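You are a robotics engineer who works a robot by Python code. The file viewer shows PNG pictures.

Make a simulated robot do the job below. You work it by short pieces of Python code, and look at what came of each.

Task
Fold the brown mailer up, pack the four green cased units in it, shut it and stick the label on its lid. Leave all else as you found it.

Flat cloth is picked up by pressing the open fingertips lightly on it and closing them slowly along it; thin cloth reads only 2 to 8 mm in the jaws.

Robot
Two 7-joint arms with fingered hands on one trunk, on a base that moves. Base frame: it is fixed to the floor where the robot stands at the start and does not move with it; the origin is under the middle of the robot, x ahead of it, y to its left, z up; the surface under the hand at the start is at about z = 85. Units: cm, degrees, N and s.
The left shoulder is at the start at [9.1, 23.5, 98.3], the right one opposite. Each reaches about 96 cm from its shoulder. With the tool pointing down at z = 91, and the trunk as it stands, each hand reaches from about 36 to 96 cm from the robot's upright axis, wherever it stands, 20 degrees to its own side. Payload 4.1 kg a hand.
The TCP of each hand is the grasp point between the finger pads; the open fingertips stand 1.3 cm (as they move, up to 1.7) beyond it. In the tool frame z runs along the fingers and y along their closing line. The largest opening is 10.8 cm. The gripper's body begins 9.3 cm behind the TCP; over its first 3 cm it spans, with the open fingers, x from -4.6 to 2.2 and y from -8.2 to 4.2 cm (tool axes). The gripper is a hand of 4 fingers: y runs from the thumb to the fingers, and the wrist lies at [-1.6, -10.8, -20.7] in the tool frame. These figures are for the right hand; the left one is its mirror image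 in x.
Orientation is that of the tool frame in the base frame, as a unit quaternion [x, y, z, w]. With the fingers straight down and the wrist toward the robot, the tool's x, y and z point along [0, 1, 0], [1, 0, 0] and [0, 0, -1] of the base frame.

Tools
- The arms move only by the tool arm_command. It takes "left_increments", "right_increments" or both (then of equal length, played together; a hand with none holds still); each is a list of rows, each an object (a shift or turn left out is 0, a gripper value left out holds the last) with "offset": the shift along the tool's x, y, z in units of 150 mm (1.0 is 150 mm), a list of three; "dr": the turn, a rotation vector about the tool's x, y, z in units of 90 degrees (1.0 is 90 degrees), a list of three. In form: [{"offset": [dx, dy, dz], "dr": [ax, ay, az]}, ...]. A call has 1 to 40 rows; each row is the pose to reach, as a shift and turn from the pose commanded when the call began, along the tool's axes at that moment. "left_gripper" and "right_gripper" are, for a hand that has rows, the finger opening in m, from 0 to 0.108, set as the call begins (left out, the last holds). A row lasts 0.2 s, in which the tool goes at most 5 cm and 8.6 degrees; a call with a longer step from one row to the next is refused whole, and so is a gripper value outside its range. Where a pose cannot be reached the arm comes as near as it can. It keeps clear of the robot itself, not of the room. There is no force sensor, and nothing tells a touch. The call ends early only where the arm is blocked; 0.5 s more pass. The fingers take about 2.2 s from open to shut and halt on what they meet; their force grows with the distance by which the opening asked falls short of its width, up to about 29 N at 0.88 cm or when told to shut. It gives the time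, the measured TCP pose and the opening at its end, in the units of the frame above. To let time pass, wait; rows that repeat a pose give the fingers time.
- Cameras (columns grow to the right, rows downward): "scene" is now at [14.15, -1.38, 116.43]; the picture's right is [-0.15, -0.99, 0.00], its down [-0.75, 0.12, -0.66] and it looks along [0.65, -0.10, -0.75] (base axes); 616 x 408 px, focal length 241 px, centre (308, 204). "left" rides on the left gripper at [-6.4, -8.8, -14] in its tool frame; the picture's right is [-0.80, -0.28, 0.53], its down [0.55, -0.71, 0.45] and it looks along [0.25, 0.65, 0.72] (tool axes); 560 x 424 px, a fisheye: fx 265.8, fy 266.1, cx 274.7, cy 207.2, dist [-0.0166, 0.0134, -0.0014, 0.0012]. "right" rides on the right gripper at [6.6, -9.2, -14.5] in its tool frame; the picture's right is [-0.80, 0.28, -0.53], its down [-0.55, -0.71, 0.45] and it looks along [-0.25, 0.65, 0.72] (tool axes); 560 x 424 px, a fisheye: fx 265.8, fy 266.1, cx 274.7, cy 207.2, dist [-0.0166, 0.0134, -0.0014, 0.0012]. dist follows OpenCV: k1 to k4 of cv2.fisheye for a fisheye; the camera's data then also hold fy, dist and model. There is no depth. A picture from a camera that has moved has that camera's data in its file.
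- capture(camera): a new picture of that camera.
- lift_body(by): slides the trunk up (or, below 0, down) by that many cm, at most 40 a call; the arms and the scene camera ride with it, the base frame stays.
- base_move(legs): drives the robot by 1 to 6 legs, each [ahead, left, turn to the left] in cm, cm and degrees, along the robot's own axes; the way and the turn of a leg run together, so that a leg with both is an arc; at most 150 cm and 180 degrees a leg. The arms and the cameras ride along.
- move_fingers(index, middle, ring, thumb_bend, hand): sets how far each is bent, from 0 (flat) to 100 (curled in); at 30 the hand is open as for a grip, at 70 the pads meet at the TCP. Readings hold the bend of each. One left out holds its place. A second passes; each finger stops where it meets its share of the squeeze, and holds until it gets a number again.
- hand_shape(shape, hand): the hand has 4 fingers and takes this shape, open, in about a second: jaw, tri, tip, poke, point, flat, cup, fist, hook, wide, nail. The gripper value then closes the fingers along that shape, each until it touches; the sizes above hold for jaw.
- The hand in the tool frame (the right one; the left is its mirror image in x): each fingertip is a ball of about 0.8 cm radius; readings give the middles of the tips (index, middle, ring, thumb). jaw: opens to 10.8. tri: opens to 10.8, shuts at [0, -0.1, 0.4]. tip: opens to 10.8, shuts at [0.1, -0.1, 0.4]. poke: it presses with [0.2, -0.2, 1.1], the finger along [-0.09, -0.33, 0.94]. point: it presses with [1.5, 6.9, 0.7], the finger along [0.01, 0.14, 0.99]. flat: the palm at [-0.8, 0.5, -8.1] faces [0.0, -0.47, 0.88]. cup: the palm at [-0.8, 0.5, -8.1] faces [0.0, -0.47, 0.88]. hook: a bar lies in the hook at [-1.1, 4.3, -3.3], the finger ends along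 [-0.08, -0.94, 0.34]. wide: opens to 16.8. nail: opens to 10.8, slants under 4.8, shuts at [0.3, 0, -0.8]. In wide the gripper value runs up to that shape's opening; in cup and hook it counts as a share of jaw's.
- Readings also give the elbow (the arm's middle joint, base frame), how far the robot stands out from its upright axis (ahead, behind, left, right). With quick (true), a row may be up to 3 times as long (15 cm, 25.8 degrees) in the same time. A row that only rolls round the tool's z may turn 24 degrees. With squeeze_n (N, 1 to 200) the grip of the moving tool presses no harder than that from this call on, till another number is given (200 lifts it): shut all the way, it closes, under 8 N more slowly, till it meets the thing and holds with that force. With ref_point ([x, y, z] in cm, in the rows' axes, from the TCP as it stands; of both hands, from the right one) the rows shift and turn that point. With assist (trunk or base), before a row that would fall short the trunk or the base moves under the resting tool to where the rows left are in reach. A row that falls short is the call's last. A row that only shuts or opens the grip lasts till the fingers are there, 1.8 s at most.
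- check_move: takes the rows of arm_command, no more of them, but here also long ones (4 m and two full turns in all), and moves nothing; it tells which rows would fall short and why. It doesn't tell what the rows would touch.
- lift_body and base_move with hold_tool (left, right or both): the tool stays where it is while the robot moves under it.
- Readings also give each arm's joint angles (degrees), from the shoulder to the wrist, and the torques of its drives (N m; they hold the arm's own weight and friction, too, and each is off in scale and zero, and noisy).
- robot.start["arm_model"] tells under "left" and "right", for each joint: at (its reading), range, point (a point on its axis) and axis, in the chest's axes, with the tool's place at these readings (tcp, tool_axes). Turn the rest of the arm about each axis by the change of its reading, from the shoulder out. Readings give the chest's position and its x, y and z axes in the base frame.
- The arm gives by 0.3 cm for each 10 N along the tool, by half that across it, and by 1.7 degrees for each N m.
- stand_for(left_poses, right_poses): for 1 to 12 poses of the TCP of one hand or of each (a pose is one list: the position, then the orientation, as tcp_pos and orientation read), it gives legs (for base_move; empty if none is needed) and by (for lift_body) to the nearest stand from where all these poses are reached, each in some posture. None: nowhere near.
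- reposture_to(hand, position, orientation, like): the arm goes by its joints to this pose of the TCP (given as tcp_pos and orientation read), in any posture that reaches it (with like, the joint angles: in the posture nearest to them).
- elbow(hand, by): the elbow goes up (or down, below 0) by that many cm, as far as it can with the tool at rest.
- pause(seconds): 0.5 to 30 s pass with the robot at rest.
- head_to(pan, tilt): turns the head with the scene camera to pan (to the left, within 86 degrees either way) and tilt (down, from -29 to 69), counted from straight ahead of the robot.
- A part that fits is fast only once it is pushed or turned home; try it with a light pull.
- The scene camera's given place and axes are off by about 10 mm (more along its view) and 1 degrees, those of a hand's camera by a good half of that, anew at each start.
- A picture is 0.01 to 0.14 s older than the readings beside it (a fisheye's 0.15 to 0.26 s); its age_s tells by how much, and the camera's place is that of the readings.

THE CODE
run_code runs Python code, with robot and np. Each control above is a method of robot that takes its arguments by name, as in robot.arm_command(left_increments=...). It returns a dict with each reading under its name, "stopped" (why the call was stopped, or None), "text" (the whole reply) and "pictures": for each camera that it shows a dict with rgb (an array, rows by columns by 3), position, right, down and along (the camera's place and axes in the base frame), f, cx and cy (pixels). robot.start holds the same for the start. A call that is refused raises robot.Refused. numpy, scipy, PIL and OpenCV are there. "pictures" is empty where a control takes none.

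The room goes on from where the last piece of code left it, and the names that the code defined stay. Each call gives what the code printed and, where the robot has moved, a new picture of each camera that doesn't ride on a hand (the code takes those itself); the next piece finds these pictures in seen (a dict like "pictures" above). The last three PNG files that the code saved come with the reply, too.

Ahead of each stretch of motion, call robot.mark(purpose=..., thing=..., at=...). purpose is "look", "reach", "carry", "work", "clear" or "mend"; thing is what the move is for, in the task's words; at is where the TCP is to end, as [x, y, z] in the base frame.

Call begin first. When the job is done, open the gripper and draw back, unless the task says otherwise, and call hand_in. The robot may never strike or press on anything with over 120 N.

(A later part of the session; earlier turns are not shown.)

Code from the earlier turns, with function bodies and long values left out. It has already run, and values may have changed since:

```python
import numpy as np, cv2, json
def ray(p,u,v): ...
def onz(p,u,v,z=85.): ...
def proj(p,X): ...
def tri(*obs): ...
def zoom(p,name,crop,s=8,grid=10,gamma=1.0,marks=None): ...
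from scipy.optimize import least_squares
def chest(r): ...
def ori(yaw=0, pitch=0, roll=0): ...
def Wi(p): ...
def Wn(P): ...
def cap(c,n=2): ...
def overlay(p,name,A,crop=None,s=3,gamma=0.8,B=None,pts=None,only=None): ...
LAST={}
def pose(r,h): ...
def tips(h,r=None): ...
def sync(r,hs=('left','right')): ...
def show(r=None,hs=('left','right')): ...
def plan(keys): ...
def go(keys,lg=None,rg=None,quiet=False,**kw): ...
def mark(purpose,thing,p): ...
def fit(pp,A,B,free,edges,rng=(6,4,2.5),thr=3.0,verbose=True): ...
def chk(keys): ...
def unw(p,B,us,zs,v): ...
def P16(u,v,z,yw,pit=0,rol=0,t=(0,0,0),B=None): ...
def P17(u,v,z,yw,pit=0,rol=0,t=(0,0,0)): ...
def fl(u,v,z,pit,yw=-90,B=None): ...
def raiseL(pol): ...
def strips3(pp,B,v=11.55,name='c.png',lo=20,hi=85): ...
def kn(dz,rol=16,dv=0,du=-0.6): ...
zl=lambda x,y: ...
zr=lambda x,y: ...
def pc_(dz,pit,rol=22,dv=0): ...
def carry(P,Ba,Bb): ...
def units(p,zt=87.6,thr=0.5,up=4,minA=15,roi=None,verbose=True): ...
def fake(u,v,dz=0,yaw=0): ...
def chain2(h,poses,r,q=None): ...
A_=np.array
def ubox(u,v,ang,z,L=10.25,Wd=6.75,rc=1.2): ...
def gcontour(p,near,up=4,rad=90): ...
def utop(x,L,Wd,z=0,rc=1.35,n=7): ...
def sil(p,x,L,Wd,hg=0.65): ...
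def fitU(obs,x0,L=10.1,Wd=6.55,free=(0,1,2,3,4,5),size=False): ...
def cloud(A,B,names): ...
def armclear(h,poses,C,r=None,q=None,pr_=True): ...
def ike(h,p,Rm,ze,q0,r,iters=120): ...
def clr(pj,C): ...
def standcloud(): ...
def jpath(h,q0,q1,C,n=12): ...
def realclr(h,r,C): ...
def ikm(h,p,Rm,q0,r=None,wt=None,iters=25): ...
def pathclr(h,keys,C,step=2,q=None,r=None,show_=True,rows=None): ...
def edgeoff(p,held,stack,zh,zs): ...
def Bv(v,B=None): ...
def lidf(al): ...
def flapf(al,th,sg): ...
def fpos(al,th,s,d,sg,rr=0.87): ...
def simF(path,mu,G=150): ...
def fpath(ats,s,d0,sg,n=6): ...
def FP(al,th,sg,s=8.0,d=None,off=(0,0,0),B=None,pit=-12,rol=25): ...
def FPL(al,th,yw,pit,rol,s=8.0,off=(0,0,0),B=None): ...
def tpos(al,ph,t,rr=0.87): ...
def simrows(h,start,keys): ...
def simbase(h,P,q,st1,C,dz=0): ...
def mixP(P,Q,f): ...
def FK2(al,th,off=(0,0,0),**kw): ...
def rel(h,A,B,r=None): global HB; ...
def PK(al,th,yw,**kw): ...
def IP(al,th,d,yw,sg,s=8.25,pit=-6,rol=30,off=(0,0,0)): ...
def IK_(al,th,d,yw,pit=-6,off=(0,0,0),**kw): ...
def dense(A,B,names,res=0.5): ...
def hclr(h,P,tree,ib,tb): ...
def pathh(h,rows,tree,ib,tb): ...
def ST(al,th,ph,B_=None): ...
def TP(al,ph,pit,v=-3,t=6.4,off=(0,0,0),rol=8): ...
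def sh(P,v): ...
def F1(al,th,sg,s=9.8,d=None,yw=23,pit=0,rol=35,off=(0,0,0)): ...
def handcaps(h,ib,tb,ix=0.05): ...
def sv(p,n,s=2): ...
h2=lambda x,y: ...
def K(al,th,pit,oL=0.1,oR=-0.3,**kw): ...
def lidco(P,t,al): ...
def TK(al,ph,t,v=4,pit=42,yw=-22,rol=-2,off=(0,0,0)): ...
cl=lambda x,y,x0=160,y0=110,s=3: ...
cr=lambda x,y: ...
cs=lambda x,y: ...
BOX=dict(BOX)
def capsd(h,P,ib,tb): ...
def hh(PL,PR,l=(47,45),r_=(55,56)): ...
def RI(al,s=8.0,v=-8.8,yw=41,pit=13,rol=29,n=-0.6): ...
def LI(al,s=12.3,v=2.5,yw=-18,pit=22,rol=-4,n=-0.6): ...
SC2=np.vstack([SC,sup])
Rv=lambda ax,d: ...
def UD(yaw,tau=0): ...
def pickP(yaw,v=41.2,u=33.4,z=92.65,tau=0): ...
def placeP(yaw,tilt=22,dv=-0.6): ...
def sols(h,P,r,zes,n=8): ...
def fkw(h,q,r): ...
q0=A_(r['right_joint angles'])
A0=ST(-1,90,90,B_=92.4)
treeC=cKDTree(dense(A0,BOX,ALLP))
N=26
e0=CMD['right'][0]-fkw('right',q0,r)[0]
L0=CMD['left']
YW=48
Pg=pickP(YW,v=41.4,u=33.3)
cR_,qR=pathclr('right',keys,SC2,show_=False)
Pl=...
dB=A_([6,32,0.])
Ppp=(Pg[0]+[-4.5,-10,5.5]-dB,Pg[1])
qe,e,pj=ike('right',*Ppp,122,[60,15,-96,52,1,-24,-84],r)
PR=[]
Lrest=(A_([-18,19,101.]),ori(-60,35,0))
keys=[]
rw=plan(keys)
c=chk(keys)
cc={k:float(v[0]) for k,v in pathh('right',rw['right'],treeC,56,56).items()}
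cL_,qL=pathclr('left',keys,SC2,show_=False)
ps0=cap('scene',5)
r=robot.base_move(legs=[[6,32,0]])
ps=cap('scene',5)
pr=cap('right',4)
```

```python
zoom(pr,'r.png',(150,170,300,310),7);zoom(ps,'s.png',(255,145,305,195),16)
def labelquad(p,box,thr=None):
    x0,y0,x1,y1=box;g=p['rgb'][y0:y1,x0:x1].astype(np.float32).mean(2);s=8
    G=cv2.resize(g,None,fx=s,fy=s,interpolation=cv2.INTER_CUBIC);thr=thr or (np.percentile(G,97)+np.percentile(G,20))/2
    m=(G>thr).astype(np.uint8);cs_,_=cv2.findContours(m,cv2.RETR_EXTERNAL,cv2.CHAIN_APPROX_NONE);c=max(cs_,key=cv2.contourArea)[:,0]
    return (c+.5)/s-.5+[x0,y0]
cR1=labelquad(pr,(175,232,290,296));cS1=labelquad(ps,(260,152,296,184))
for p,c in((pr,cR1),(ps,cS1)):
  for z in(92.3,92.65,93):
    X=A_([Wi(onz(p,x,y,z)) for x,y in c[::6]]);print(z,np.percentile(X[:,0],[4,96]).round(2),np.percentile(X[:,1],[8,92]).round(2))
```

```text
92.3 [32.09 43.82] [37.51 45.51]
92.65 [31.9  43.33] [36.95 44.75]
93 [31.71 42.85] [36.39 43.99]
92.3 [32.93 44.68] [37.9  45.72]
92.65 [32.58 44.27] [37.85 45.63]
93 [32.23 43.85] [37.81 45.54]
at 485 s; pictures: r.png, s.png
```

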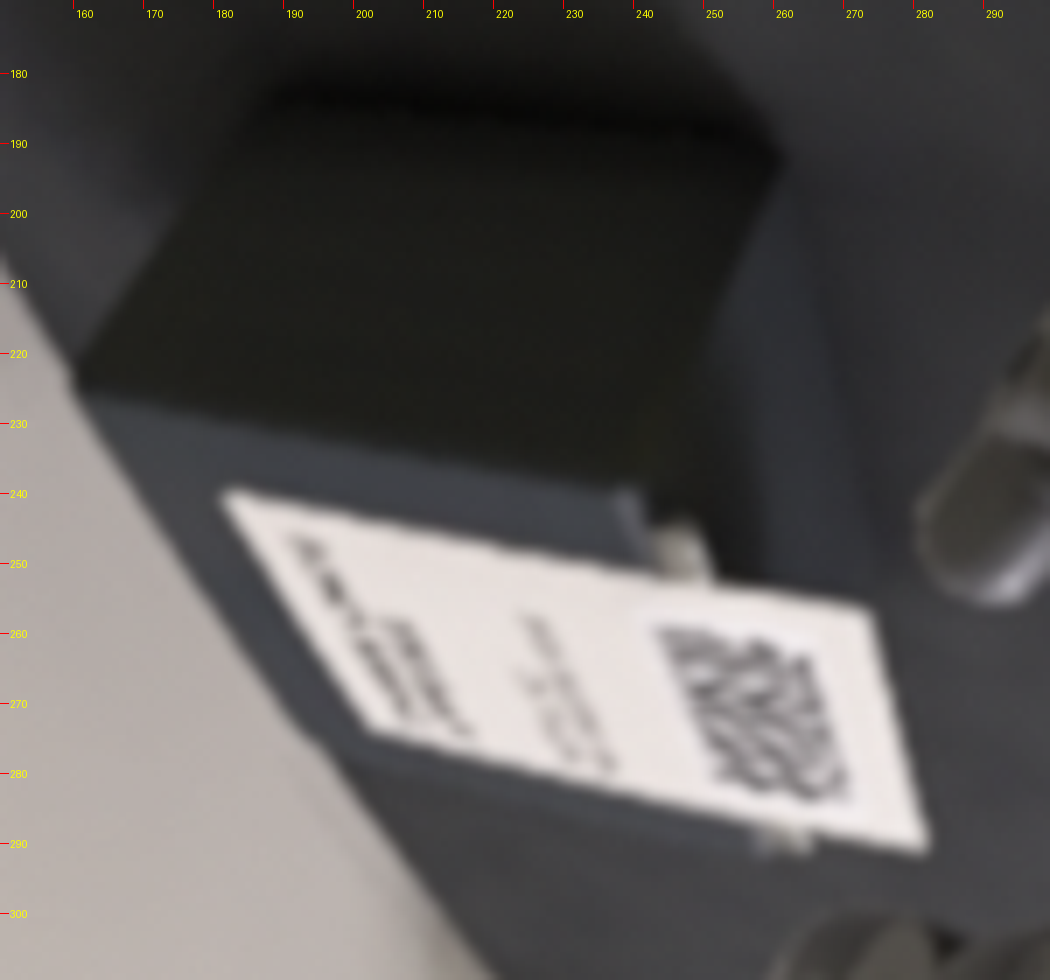

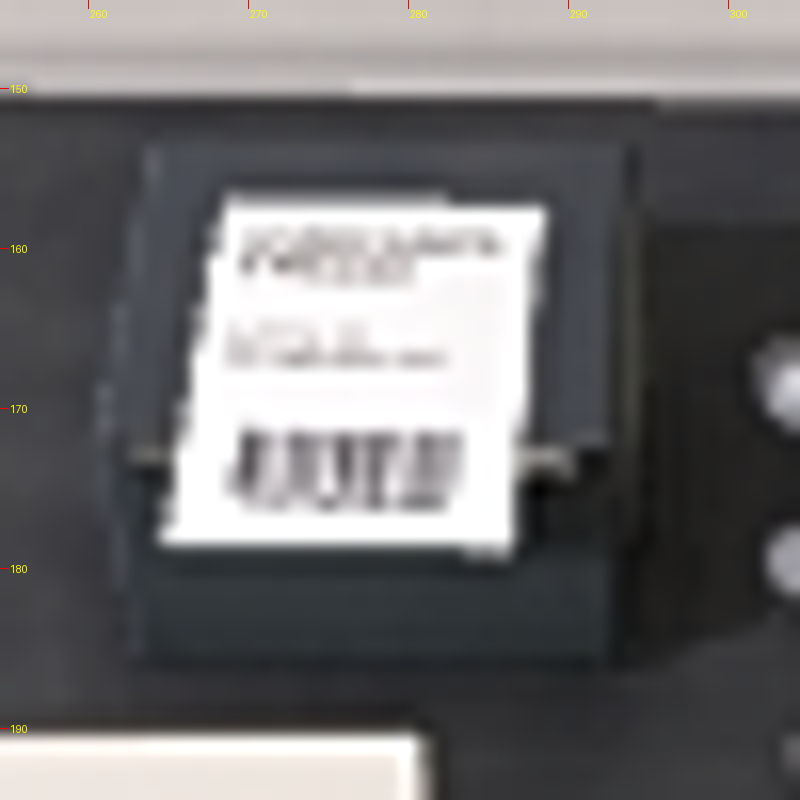

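```python
prA=pr
Pg=pickP(YW,v=41.3,u=33.4,z=92.4)
Ppre=(Pg[0]+[-3.2,-3.3,0],Pg[1])
keys=[{'R':(Ppre[0]+[-0.8,-2,1.2],Pg[1]),'s':2.5},{'R':Ppre,'s':1.5}]
print(chk(keys),chk(keys+[{'R':Pg}]),pathclr('right',keys+[{'R':Pg}],SC2,show_=False))
mark('reach','label',Pg[0])
r=go(keys)
pr=cap('right',4);ps=cap('scene',3)
zoom(pr,'r.png',(130,180,340,380),5);zoom(ps,'s.png',(250,140,340,210),11)
```

```text
OK OK (array([10.8, 20.8, 10.1, 20.4,  8.7]), array([ 60.82,  17.16, -90.23,  47.03, -70.  ,   5.25, -31.11]))
t 487.4 stopped None
right tip p [30.09 37.82 92.27] err [ 0.16  0.04 -0.08] ang 0.1 gap 3.65 bend [56.0, 93.0, 95.0, 57.0]
   tips [[30.38, 38.14, 89.57], [26.01, 34.61, 92.67], [24.06, 35.19, 92.98], [30.09, 38.16, 94.98]] 
   q [70.8, 23.2, -113.7, 61.1, -59.3, -9.6, -21.6] tq [25.29, 5.15, 7.74, -1.85, 0.66, -1.01, -0.17] elbow [  2.   2. 125.]
at 487 s; pictures: scene, r.png, s.png
```

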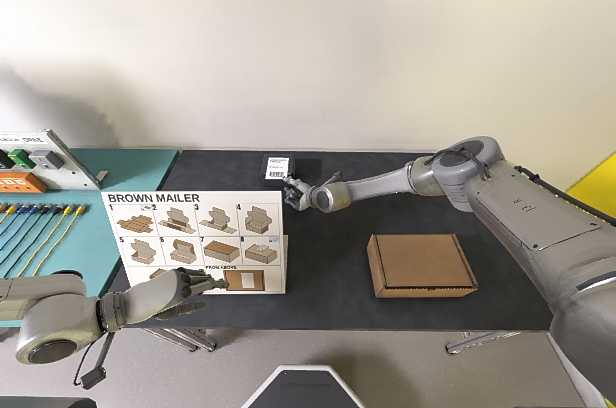

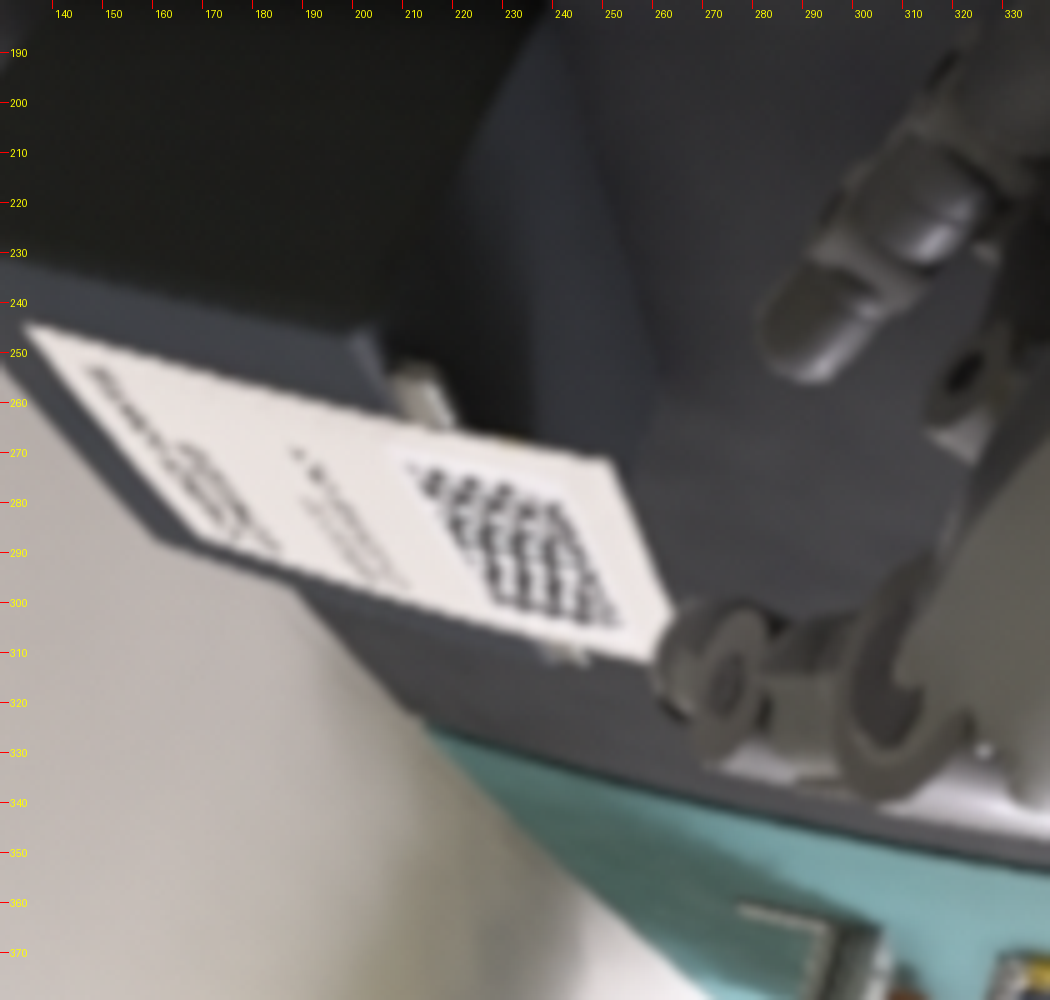

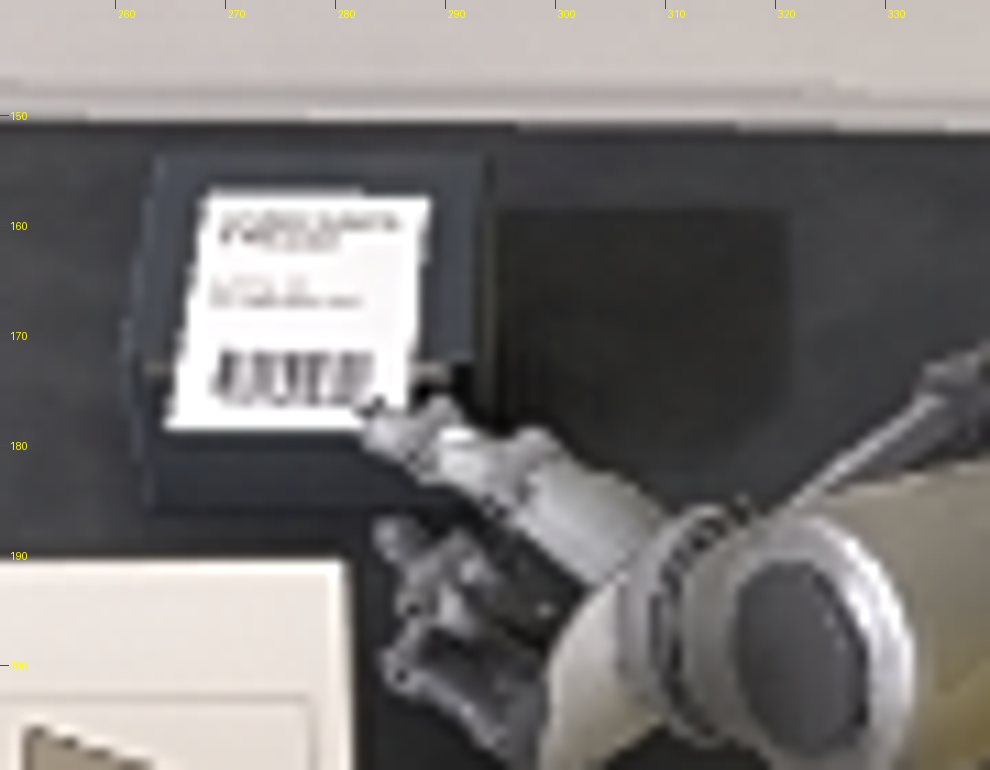

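```python
cA=lambda x,y:(x/7+150-.5,y/7+170-.5);cB=lambda x,y:(x/5+130-.5,y/5+180-.5)
for nm,a_,b_ in[('near-right',cA(873,609),cB(611,458)),('far-right',cA(217,487),cB(21,319)),('far-left',cA(370,730),cB(197,537)),('roller end',cA(690,522),cB(430,366)),('top front right',cA(637,487),cB(372,327))]:
    X,res=tri((prA,)+a_,(pr,)+b_);print(nm,Wi(X).round(2),res)
def quadres(x,obs):
    u,v,z,yw,L,Wd=x;c,s_=np.cos(np.radians(yw)),np.sin(np.radians(yw))
    C=A_([[u+a*c-b*s_,v+a*s_+b*c,z] for a,b in[(0,-Wd/2),(L,-Wd/2),(L,Wd/2),(0,Wd/2)]])
    return np.concatenate([proj(p,Wn(C[i:i+1]))[0]-A_(uv) for p,i,uv in obs])
obs=[(prA,0,cA(873,609)),(prA,1,cA(217,487)),(prA,2,cA(370,730)),(prA,3,cA(931,855)),(pr,0,cB(611,458)),(pr,1,cB(21,319)),(pr,2,cB(197,537))]
s=least_squares(quadres,[32.2,41.6,92.4,0,11.6,7.75],args=(obs,));print(s.x.round(2),s.fun.round(1))
print(proj(pr,Wn(tips('right',r)[[0,3]])))
for z in (92.2,92.5): print(z,Wi(onz(pr,*cB(457,428),z)).round(2),Wi(onz(pr,*cB(611,458),z)).round(2),Wi(onz(pr,*cB(670,606),z)).round(2))
```

```text
near-right [31.   34.42 94.19] [0.0, 0.0]
far-right [43.09 36.85 92.86] [0.12, 0.12]
far-left [42.47 43.42 93.3 ] [0.06, 0.06]
roller end [33.98 34.92 93.1 ] [0.09, 0.09]
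top front right [34.71 34.47 92.98] [0.08, 0.08]
[31.66 39.86 93.18  0.75 10.93  7.2 ] [-1.4  1.   0.4  1.4  0.6  0.3 -0.2 -0.2  1.  -0.4 -1.2 -0.8  0.6 -0.9]
[[290.28 246.2 ]
 [273.3  313.48]]
92.2 [35.08 38.27 92.2 ] [32.55 38.19 92.2 ] [32.59 43.27 92.2 ]
92.5 [34.76 37.69 92.5 ] [32.32 37.62 92.5 ] [32.35 42.52 92.5 ]
at 487 s; pictures: none, as the robot has not moved
```

```python
Pg=pickP(YW,v=41.5,u=33.4,z=92.45)
mark('reach','label',Pg[0])
r=go([{'R':Pg,'s':1.3}],rg=2.4,quiet=True)
r=go([{'R':Pg,'n':1}],rg=0,squeeze_n=12)
print(r['right_fingertips'])
pr=cap('right',4);ps=cap('scene',3)
zoom(pr,'r.png',(130,180,340,380),5);zoom(ps,'s.png',(250,140,340,210),11)
```

```text
t 490.3 stopped None
right tip p [33.21 41.29 92.68] err [0.09 0.01 0.28] ang 0.2 gap 0.0 bend [70.0, 94.0, 96.0, 69.0]
   tips [[33.61, 41.46, 92.18], [28.97, 37.95, 93.08], [27.06, 38.5, 93.41], [33.47, 41.46, 93.48]] 
   q [64.0, 17.7, -96.4, 48.9, -66.6, 2.3, -28.3] tq [24.37, 4.62, 8.34, -1.1, 0.8, -0.86, -0.23] elbow [  0.   4. 120.]
[[0.18, 0.5, 0.39], [-0.93, -0.39, -5.32], [-2.71, -0.72, -6.19], [0.08, -0.8, 0.3]]
at 490 s; pictures: scene, r.png, s.png
```

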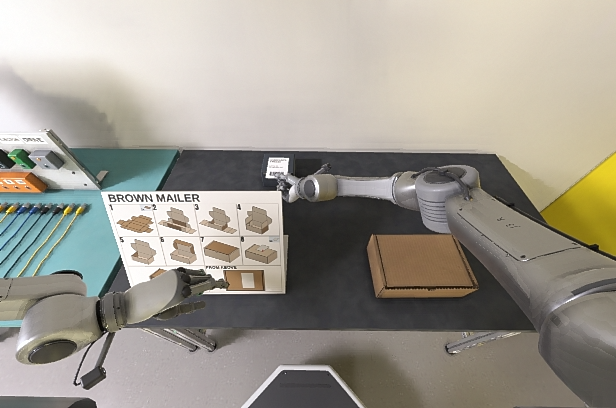

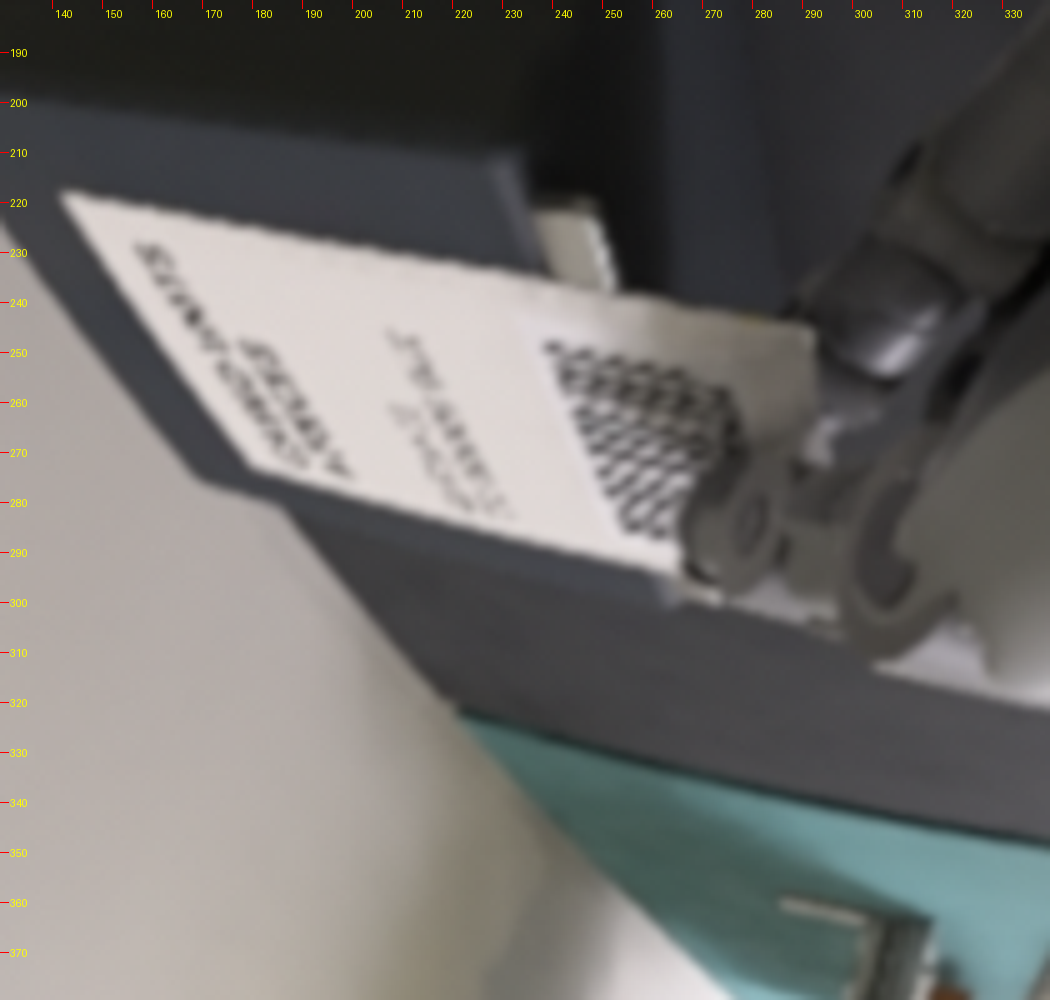

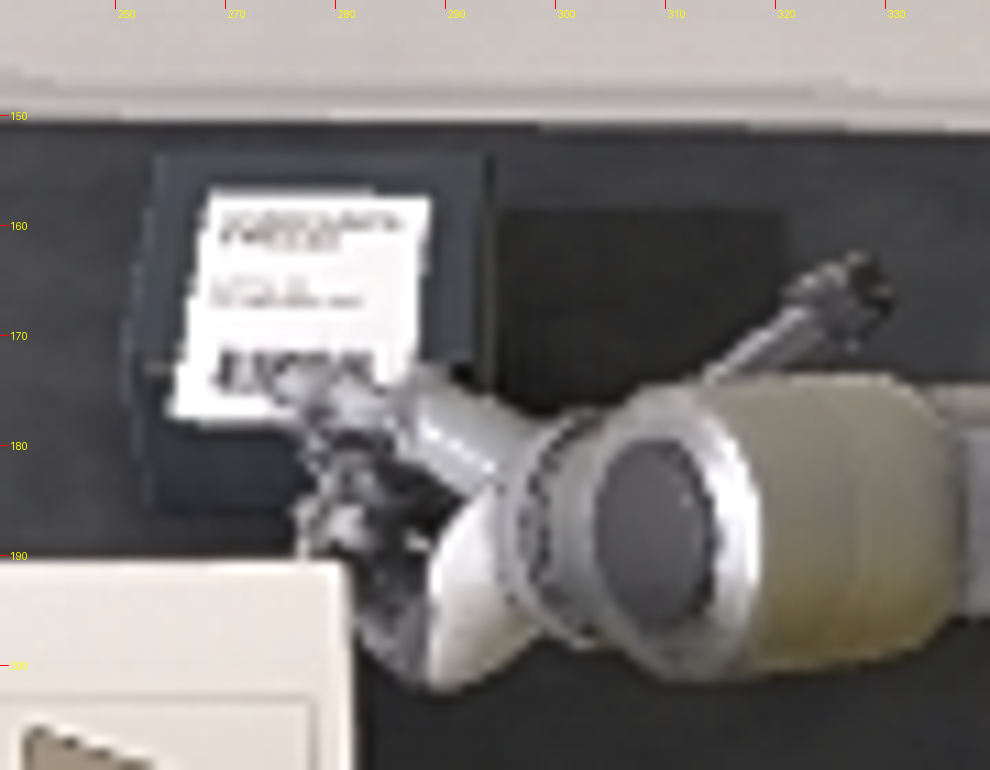

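```python
prG=pr;rG=r
keys=[{'R':(Pg[0]+[-0.8,0,0.8],Pg[1]),'s':0.5},{'R':(Pg[0]+[-2.0,0,2.5],Pg[1]),'s':0.7}]
print(chk(keys))
mark('work','label',keys[-1]['R'][0])
r=go(keys)
print(r['right_fingertips'],realclr('right',r,SC2))
pr=cap('right',4);ps=cap('scene',3)
zoom(pr,'r.png',(110,160,340,380),4.5);zoom(ps,'s.png',(250,140,340,210),11)
```

```text
OK
t 492.2 stopped None
right tip p [31.19 41.41 94.9 ] err [0.06 0.13 0.  ] ang 0.2 gap 0.0 bend [70.0, 100.0, 100.0, 70.0]
   tips [[31.57, 41.62, 94.52], [26.32, 37.29, 95.21], [24.45, 37.95, 95.4], [31.43, 41.59, 95.5]] 
   q [78.3, 18.3, -121.4, 59.6, -56.6, -10.8, -12.8] tq [24.65, 6.31, 7.65, -3.48, 0.49, -0.92, -0.15] elbow [  3.   6. 128.]
[[0.14, 0.38, 0.42], [-0.84, -0.3, -6.32], [-2.67, -0.49, -7.08], [0.06, -0.6, 0.3]] [ 8.2 20.1  7.5]
at 492 s; pictures: scene, r.png, s.png
```

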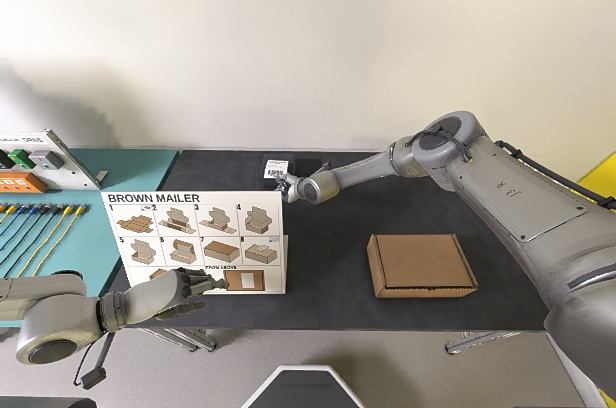

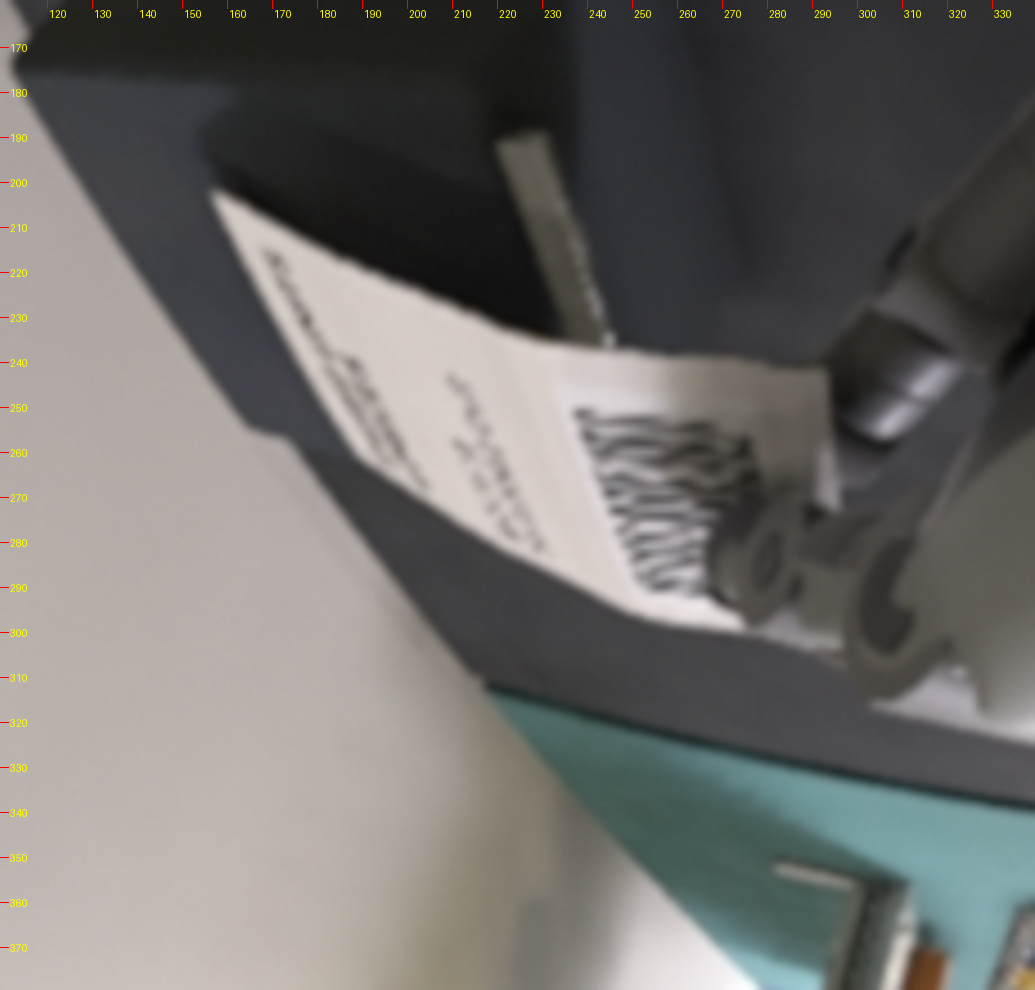

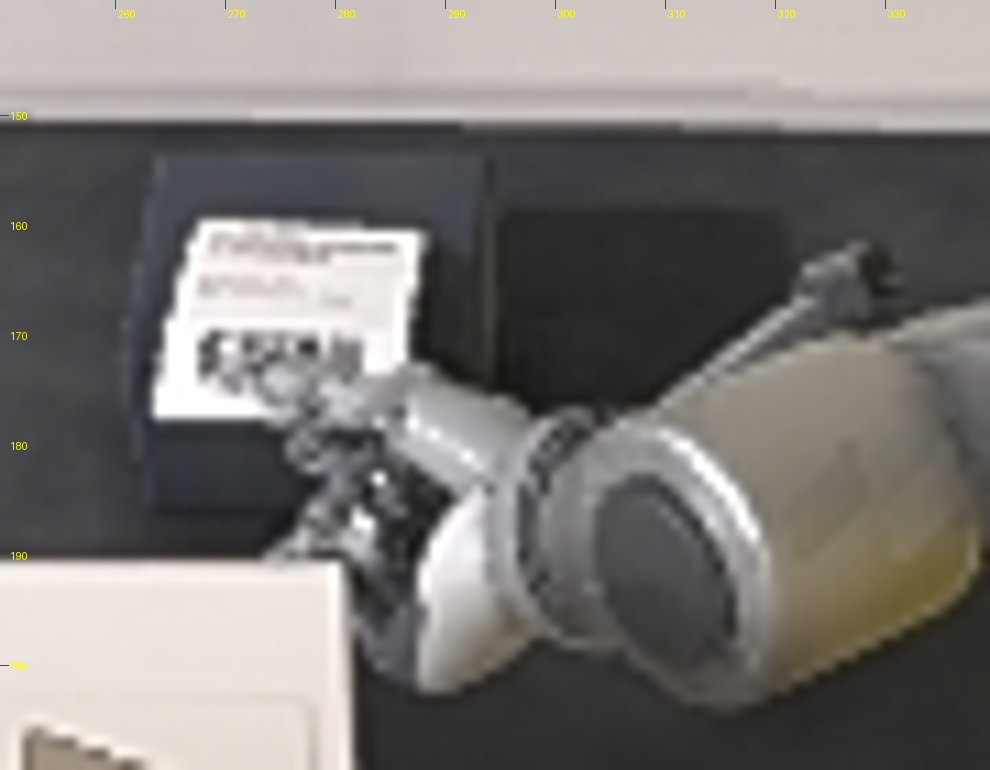

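```python
keys=[{'R':(Pg[0]+[-2.0,-0.5,7],Pg[1]),'s':1.6},{'R':(Pg[0]+[-3.5,-6,10.5],Pg[1]),'s':2.2},{'R':(Pg[0]+[-9,-17,11.5],Pg[1]),'s':3}]
print(chk(keys),pathclr('right',keys,SC2,show_=False))
mark('carry','label',placeP(YW,20)[0])
r=go(keys)
print(r['right_fingertips'],realclr('right',r,SC2))
pr=cap('right',4);ps=cap('scene',3);pl=cap('left',3)
zoom(pr,'r.png',(110,120,340,380),4);zoom(ps,'s.png',(280,130,400,230),9);sv(pl,'l.png')
```

```text
OK (array([ 7.7, 21. ,  6.9, 17.4, 11. ]), array([  89.95,   45.41, -132.01,   94.36,  -59.89,  -21.39,  -14.65]))
t 495.3 stopped None
right tip p [ 24.09  24.37 103.76] err [-0.04  0.1  -0.14] ang 0.2 gap 0.0 bend [70.0, 100.0, 100.0, 69.0]
   tips [[24.48, 24.59, 103.38], [19.24, 20.24, 104.07], [17.37, 20.9, 104.25], [24.29, 24.57, 104.4]] 
   q [88.0, 47.2, -129.0, 95.7, -55.8, -20.1, -21.5] tq [22.61, 6.23, 7.91, -2.05, 0.34, -0.93, -0.11] elbow [  0. -10. 140.]
[[0.14, 0.38, 0.42], [-0.84, -0.3, -6.32], [-2.67, -0.49, -7.08], [0.02, -0.64, 0.28]] [22.3 39.6 18.3]
at 495 s; pictures: scene, r.png, s.png, l.png
```

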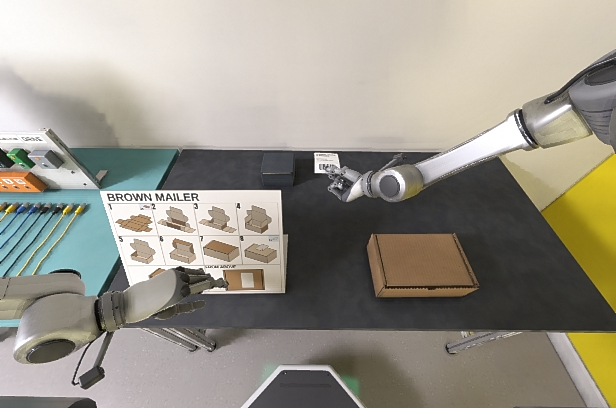

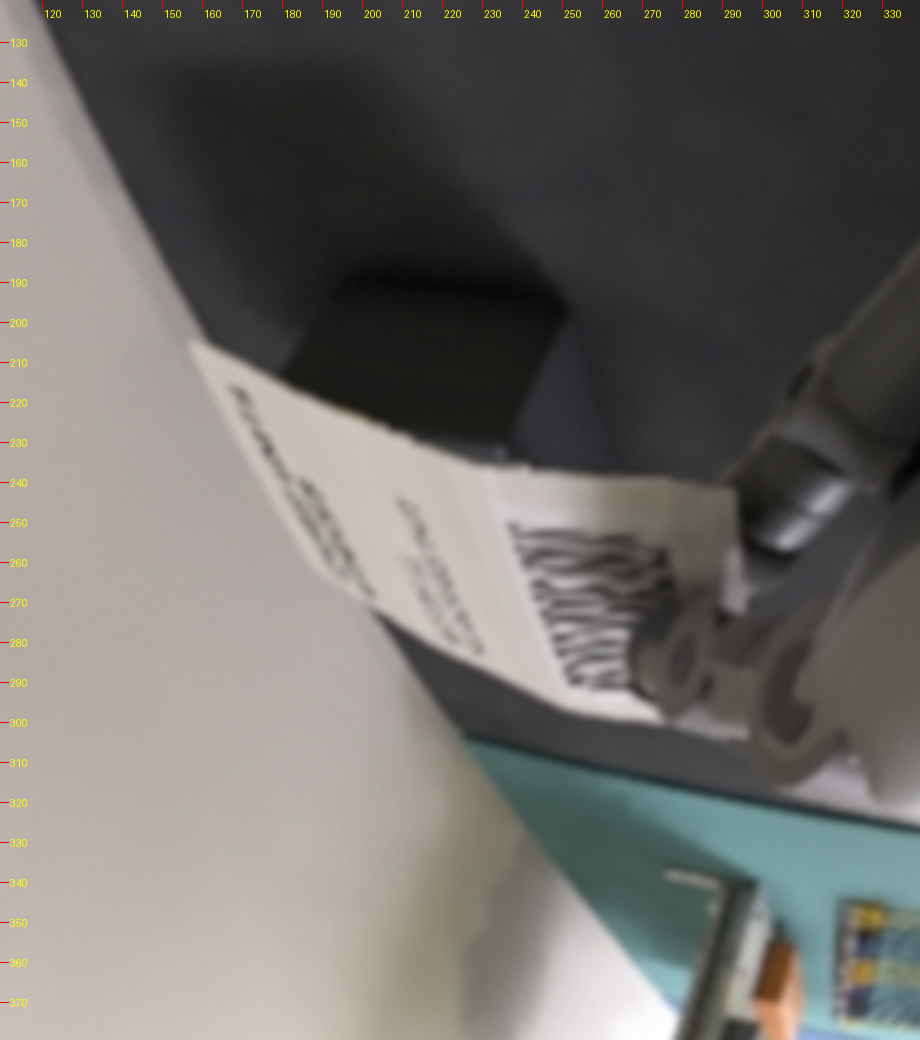

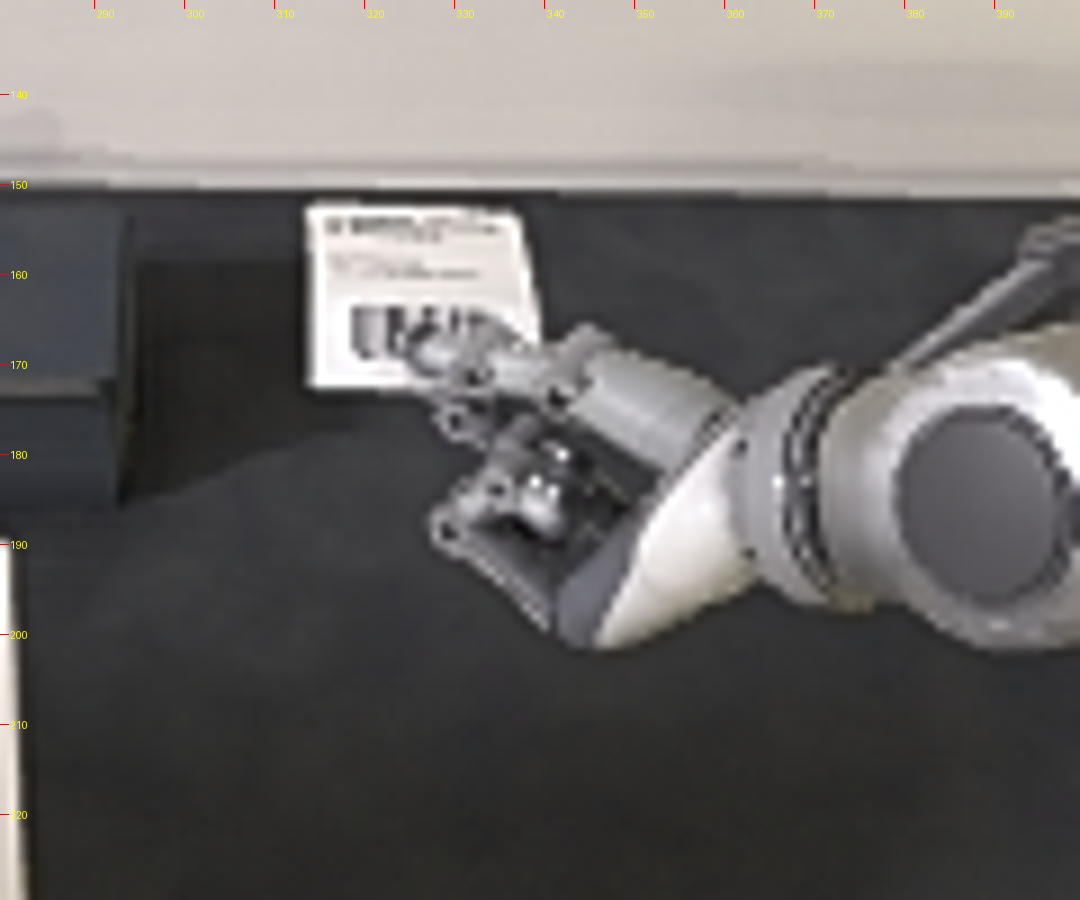

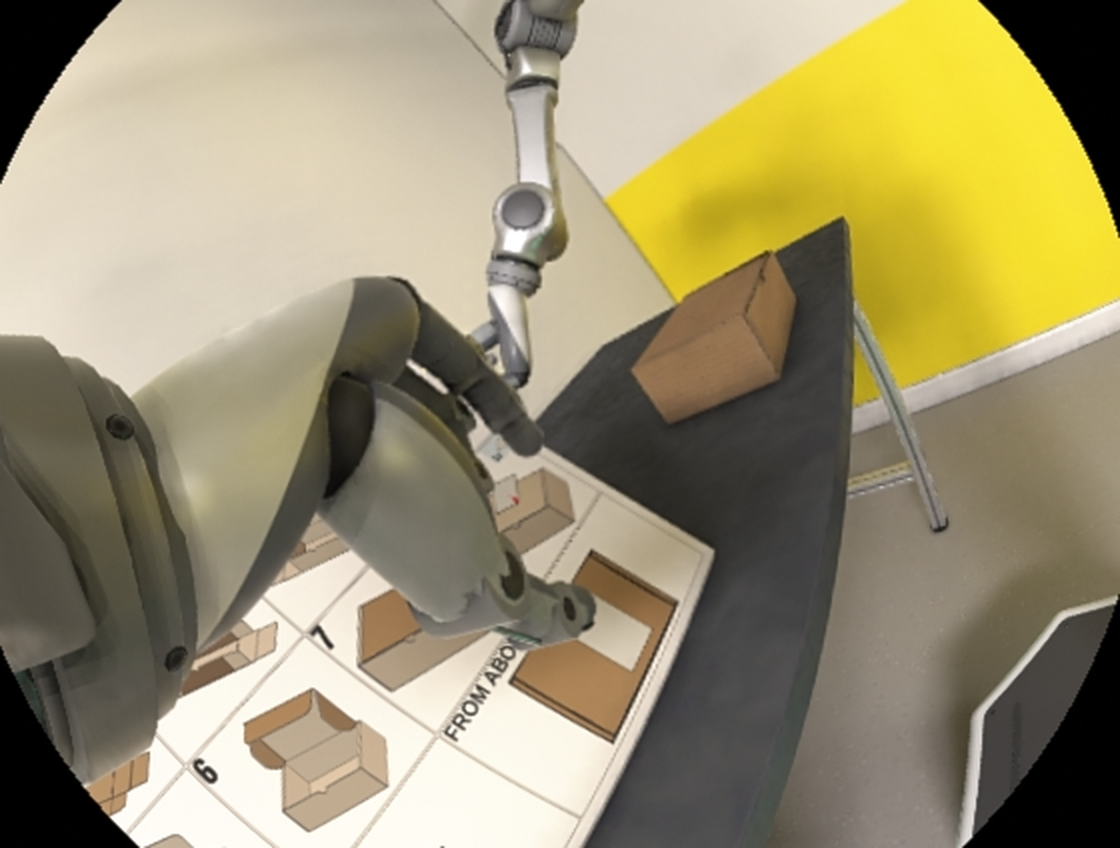

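```python
LL,LW=11.6,7.75
def labpts(x):
    u,v,z,yw,pi_,ro,a1,a2=x;Rm=Rv('z',yw)@Rv('y',pi_)@Rv('x',ro);s=LL/3
    c=[A_([0,0,0.])];c.append(c[-1]+[s,0,0]);c.append(c[-1]+Rv('y',a1)@[s,0,0]);c.append(c[-1]+Rv('y',a1+a2)@[s,0,0])
    return A_([[A_([u,v,z])+Rm@(p+[0,sg*LW/2,0]) for p in c] for sg in(-1,1)])  # [right/left][near..far]
cB=lambda x,y:(x/4+110-.5,y/4+120-.5);cS=lambda x,y:(x/9+280-.5,y/9+130-.5)
obs=[(pr,0,0,cB(735,489)),(pr,0,1,cB(473,463)),(pr,0,3,cB(187,338)),(pr,1,3,cB(318,568)),(pr,1,1,cB(562,710)),(ps,1,0,cS(307,388)),(ps,1,3,cS(306,205)),(ps,0,3,cS(516,211))]
pinch=(tips('right',r)[0]+tips('right',r)[3])/2
def lres(x,obs,pinch):
    P=labpts(x);n=np.cross(P[0,1]-P[0,0],P[1,0]-P[0,0]);n/=np.linalg.norm(n)
    return np.concatenate([(proj(p,Wn(P[i,j][None]))[0]-A_(uv))*(1 if p.get('model') else 1.5) for p,i,j,uv in obs]+[[(pinch-P[0,0])@n*8,(x[7]-x[6]/3.5)/3]])
s=least_squares(lres,[23.2,24.8,103.9,0,0,0,12,4],args=(obs,pinch));print(s.x.round(2),s.fun.round(1),pinch);xl=s.x
print(labpts(xl).round(2))
# the target on the sheet
zoom(pl,'l.png',(245,262,350,380),9)
a,b=fit([ps0],A0,BOX,['u','v','yaw'],{'B':[1],'F':[3],'SL':[1],'SR':[1]});b0=b
a,b=fit([ps,pl],A0,BOX,['u','v','yaw'],{'B':[1],'F':[3],'SL':[3],'SR':[1]})
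overlay(ps,'s.png',A0,(350,215,500,315),7,B=BOX,only=['lid','F','SL','SR'])
```

```text
[ 23.42  24.56 103.67  -0.7   -4.19   3.32  16.11   4.85] [-1.6  0.4  0.9  0.6 -1.  -1.5 -1.4  1.   1.7  0.8  0.5  0.9  0.   1.1 -0.2  2.3  1.2  0.1] [ 24.38  24.58 103.89]
[[[ 23.39  20.7  103.44]
  [ 27.25  20.65 103.73]
  [ 31.03  20.66 102.93]
  [ 34.73  20.7  101.81]]

 [[ 23.45  28.43 103.89]
  [ 27.31  28.38 104.17]
  [ 31.09  28.4  103.38]
  [ 34.8   28.44 102.26]]]
{'u': 1.66, 'v': -1.25, 'yaw': 1.05} n [102] med 0.27
{'u': 1.61, 'v': -0.82, 'yaw': 1.13} n [112, 86] med 0.24
at 495 s; pictures: l.png, s.png
```

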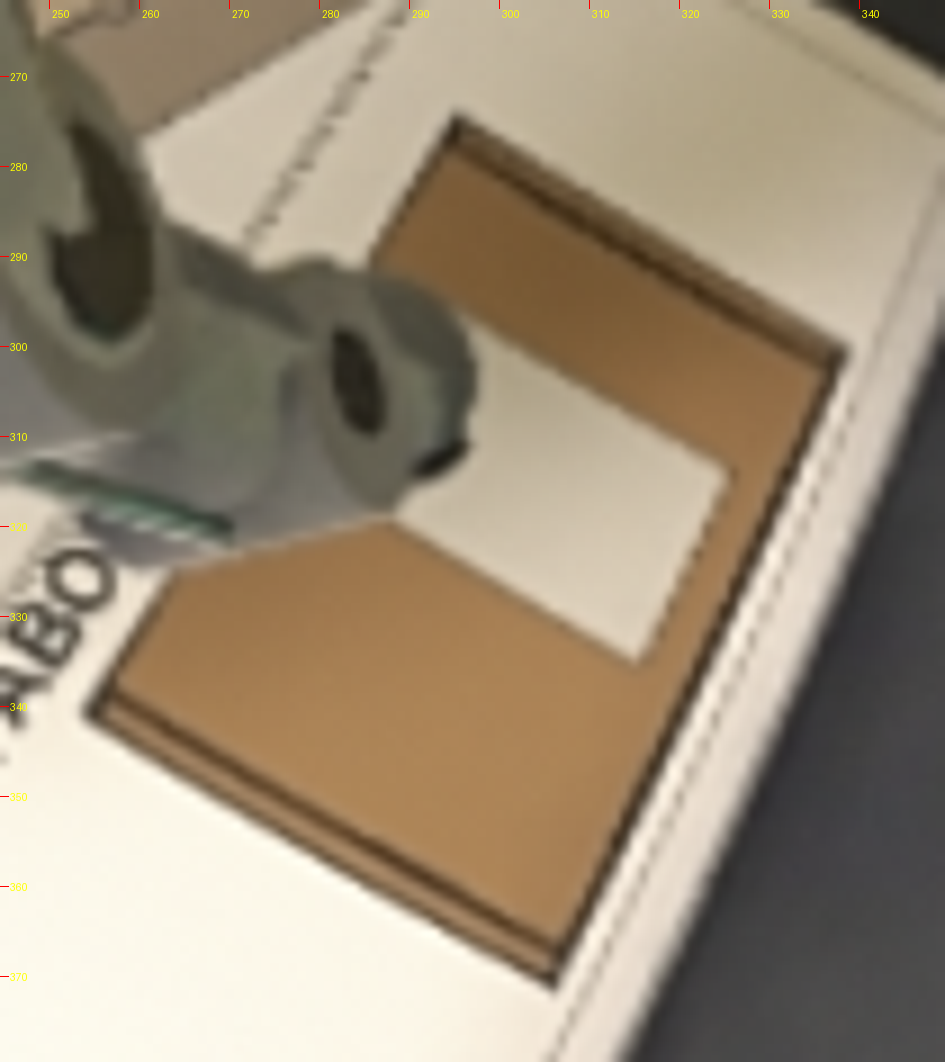

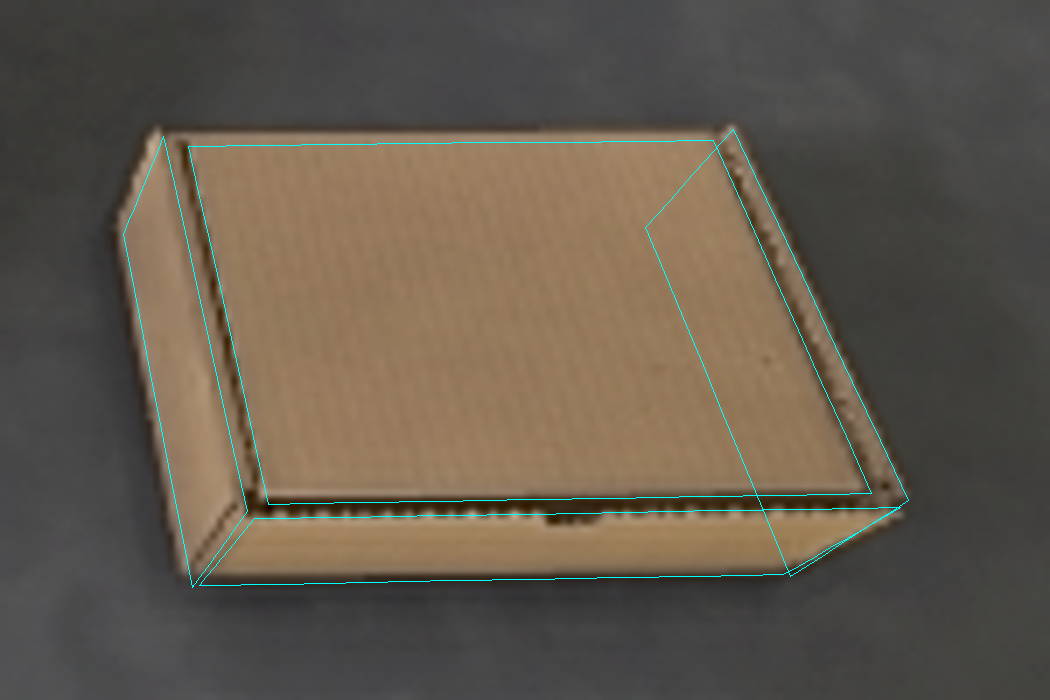

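```python
cL=lambda x,y:(x/9+245-.5,y/9+262-.5)
def nrm(p,xy):
    o,d=ray(p,*xy);ax=ray(p,*cL(500,520))[1];e1=np.cross(ax,[0,0,1]);e1/=np.linalg.norm(e1);e2=np.cross(ax,e1);return [d@e1/(d@ax),d@e2/(d@ax)]
src=np.float32([nrm(pl,cL(*x)) for x in[(455,113),(850,348),(557,993),(80,713)]])
dst=np.float32([[7.95,-12.15],[-8.0,-12.15],[-8.0,12.15],[7.95,12.15]])
Hh=cv2.getPerspectiveTransform(src,dst)
print(cv2.perspectiveTransform(np.float32([[nrm(pl,cL(*x)) for x in[(730,470),(638,663),(480,325),(405,528)]]]),Hh).round(2))
BOX.update(u=1.6,v=-1.0,yaw=1.1)
# label in the tool frame
pT,RT=pose(r,'right');LT=(labpts(xl)-pT)@RT;print(LT.round(2))
print(RT.round(3),Pg[1].round(3))
```

```text
[[[-5.85 -5.71]
  [-5.79  1.8 ]
  [ 3.69 -5.63]
  [ 2.61  1.84]]]
[[[ 1.94  0.33 -3.2 ]
  [ 4.84  0.05 -0.65]
  [ 7.64  0.86  1.89]
  [10.36  1.98  4.4 ]]

 [[-3.19 -0.15  2.59]
  [-0.29 -0.42  5.14]
  [ 2.51  0.38  7.68]
  [ 5.23  1.5  10.19]]]
[[ 0.74  0.    0.67]
 [-0.67 -0.    0.74]
 [ 0.   -1.   -0.  ]] [[ 0.74 -0.    0.67]
 [-0.67 -0.    0.74]
 [ 0.   -1.   -0.  ]]
at 495 s; pictures: none, as the robot has not moved
```

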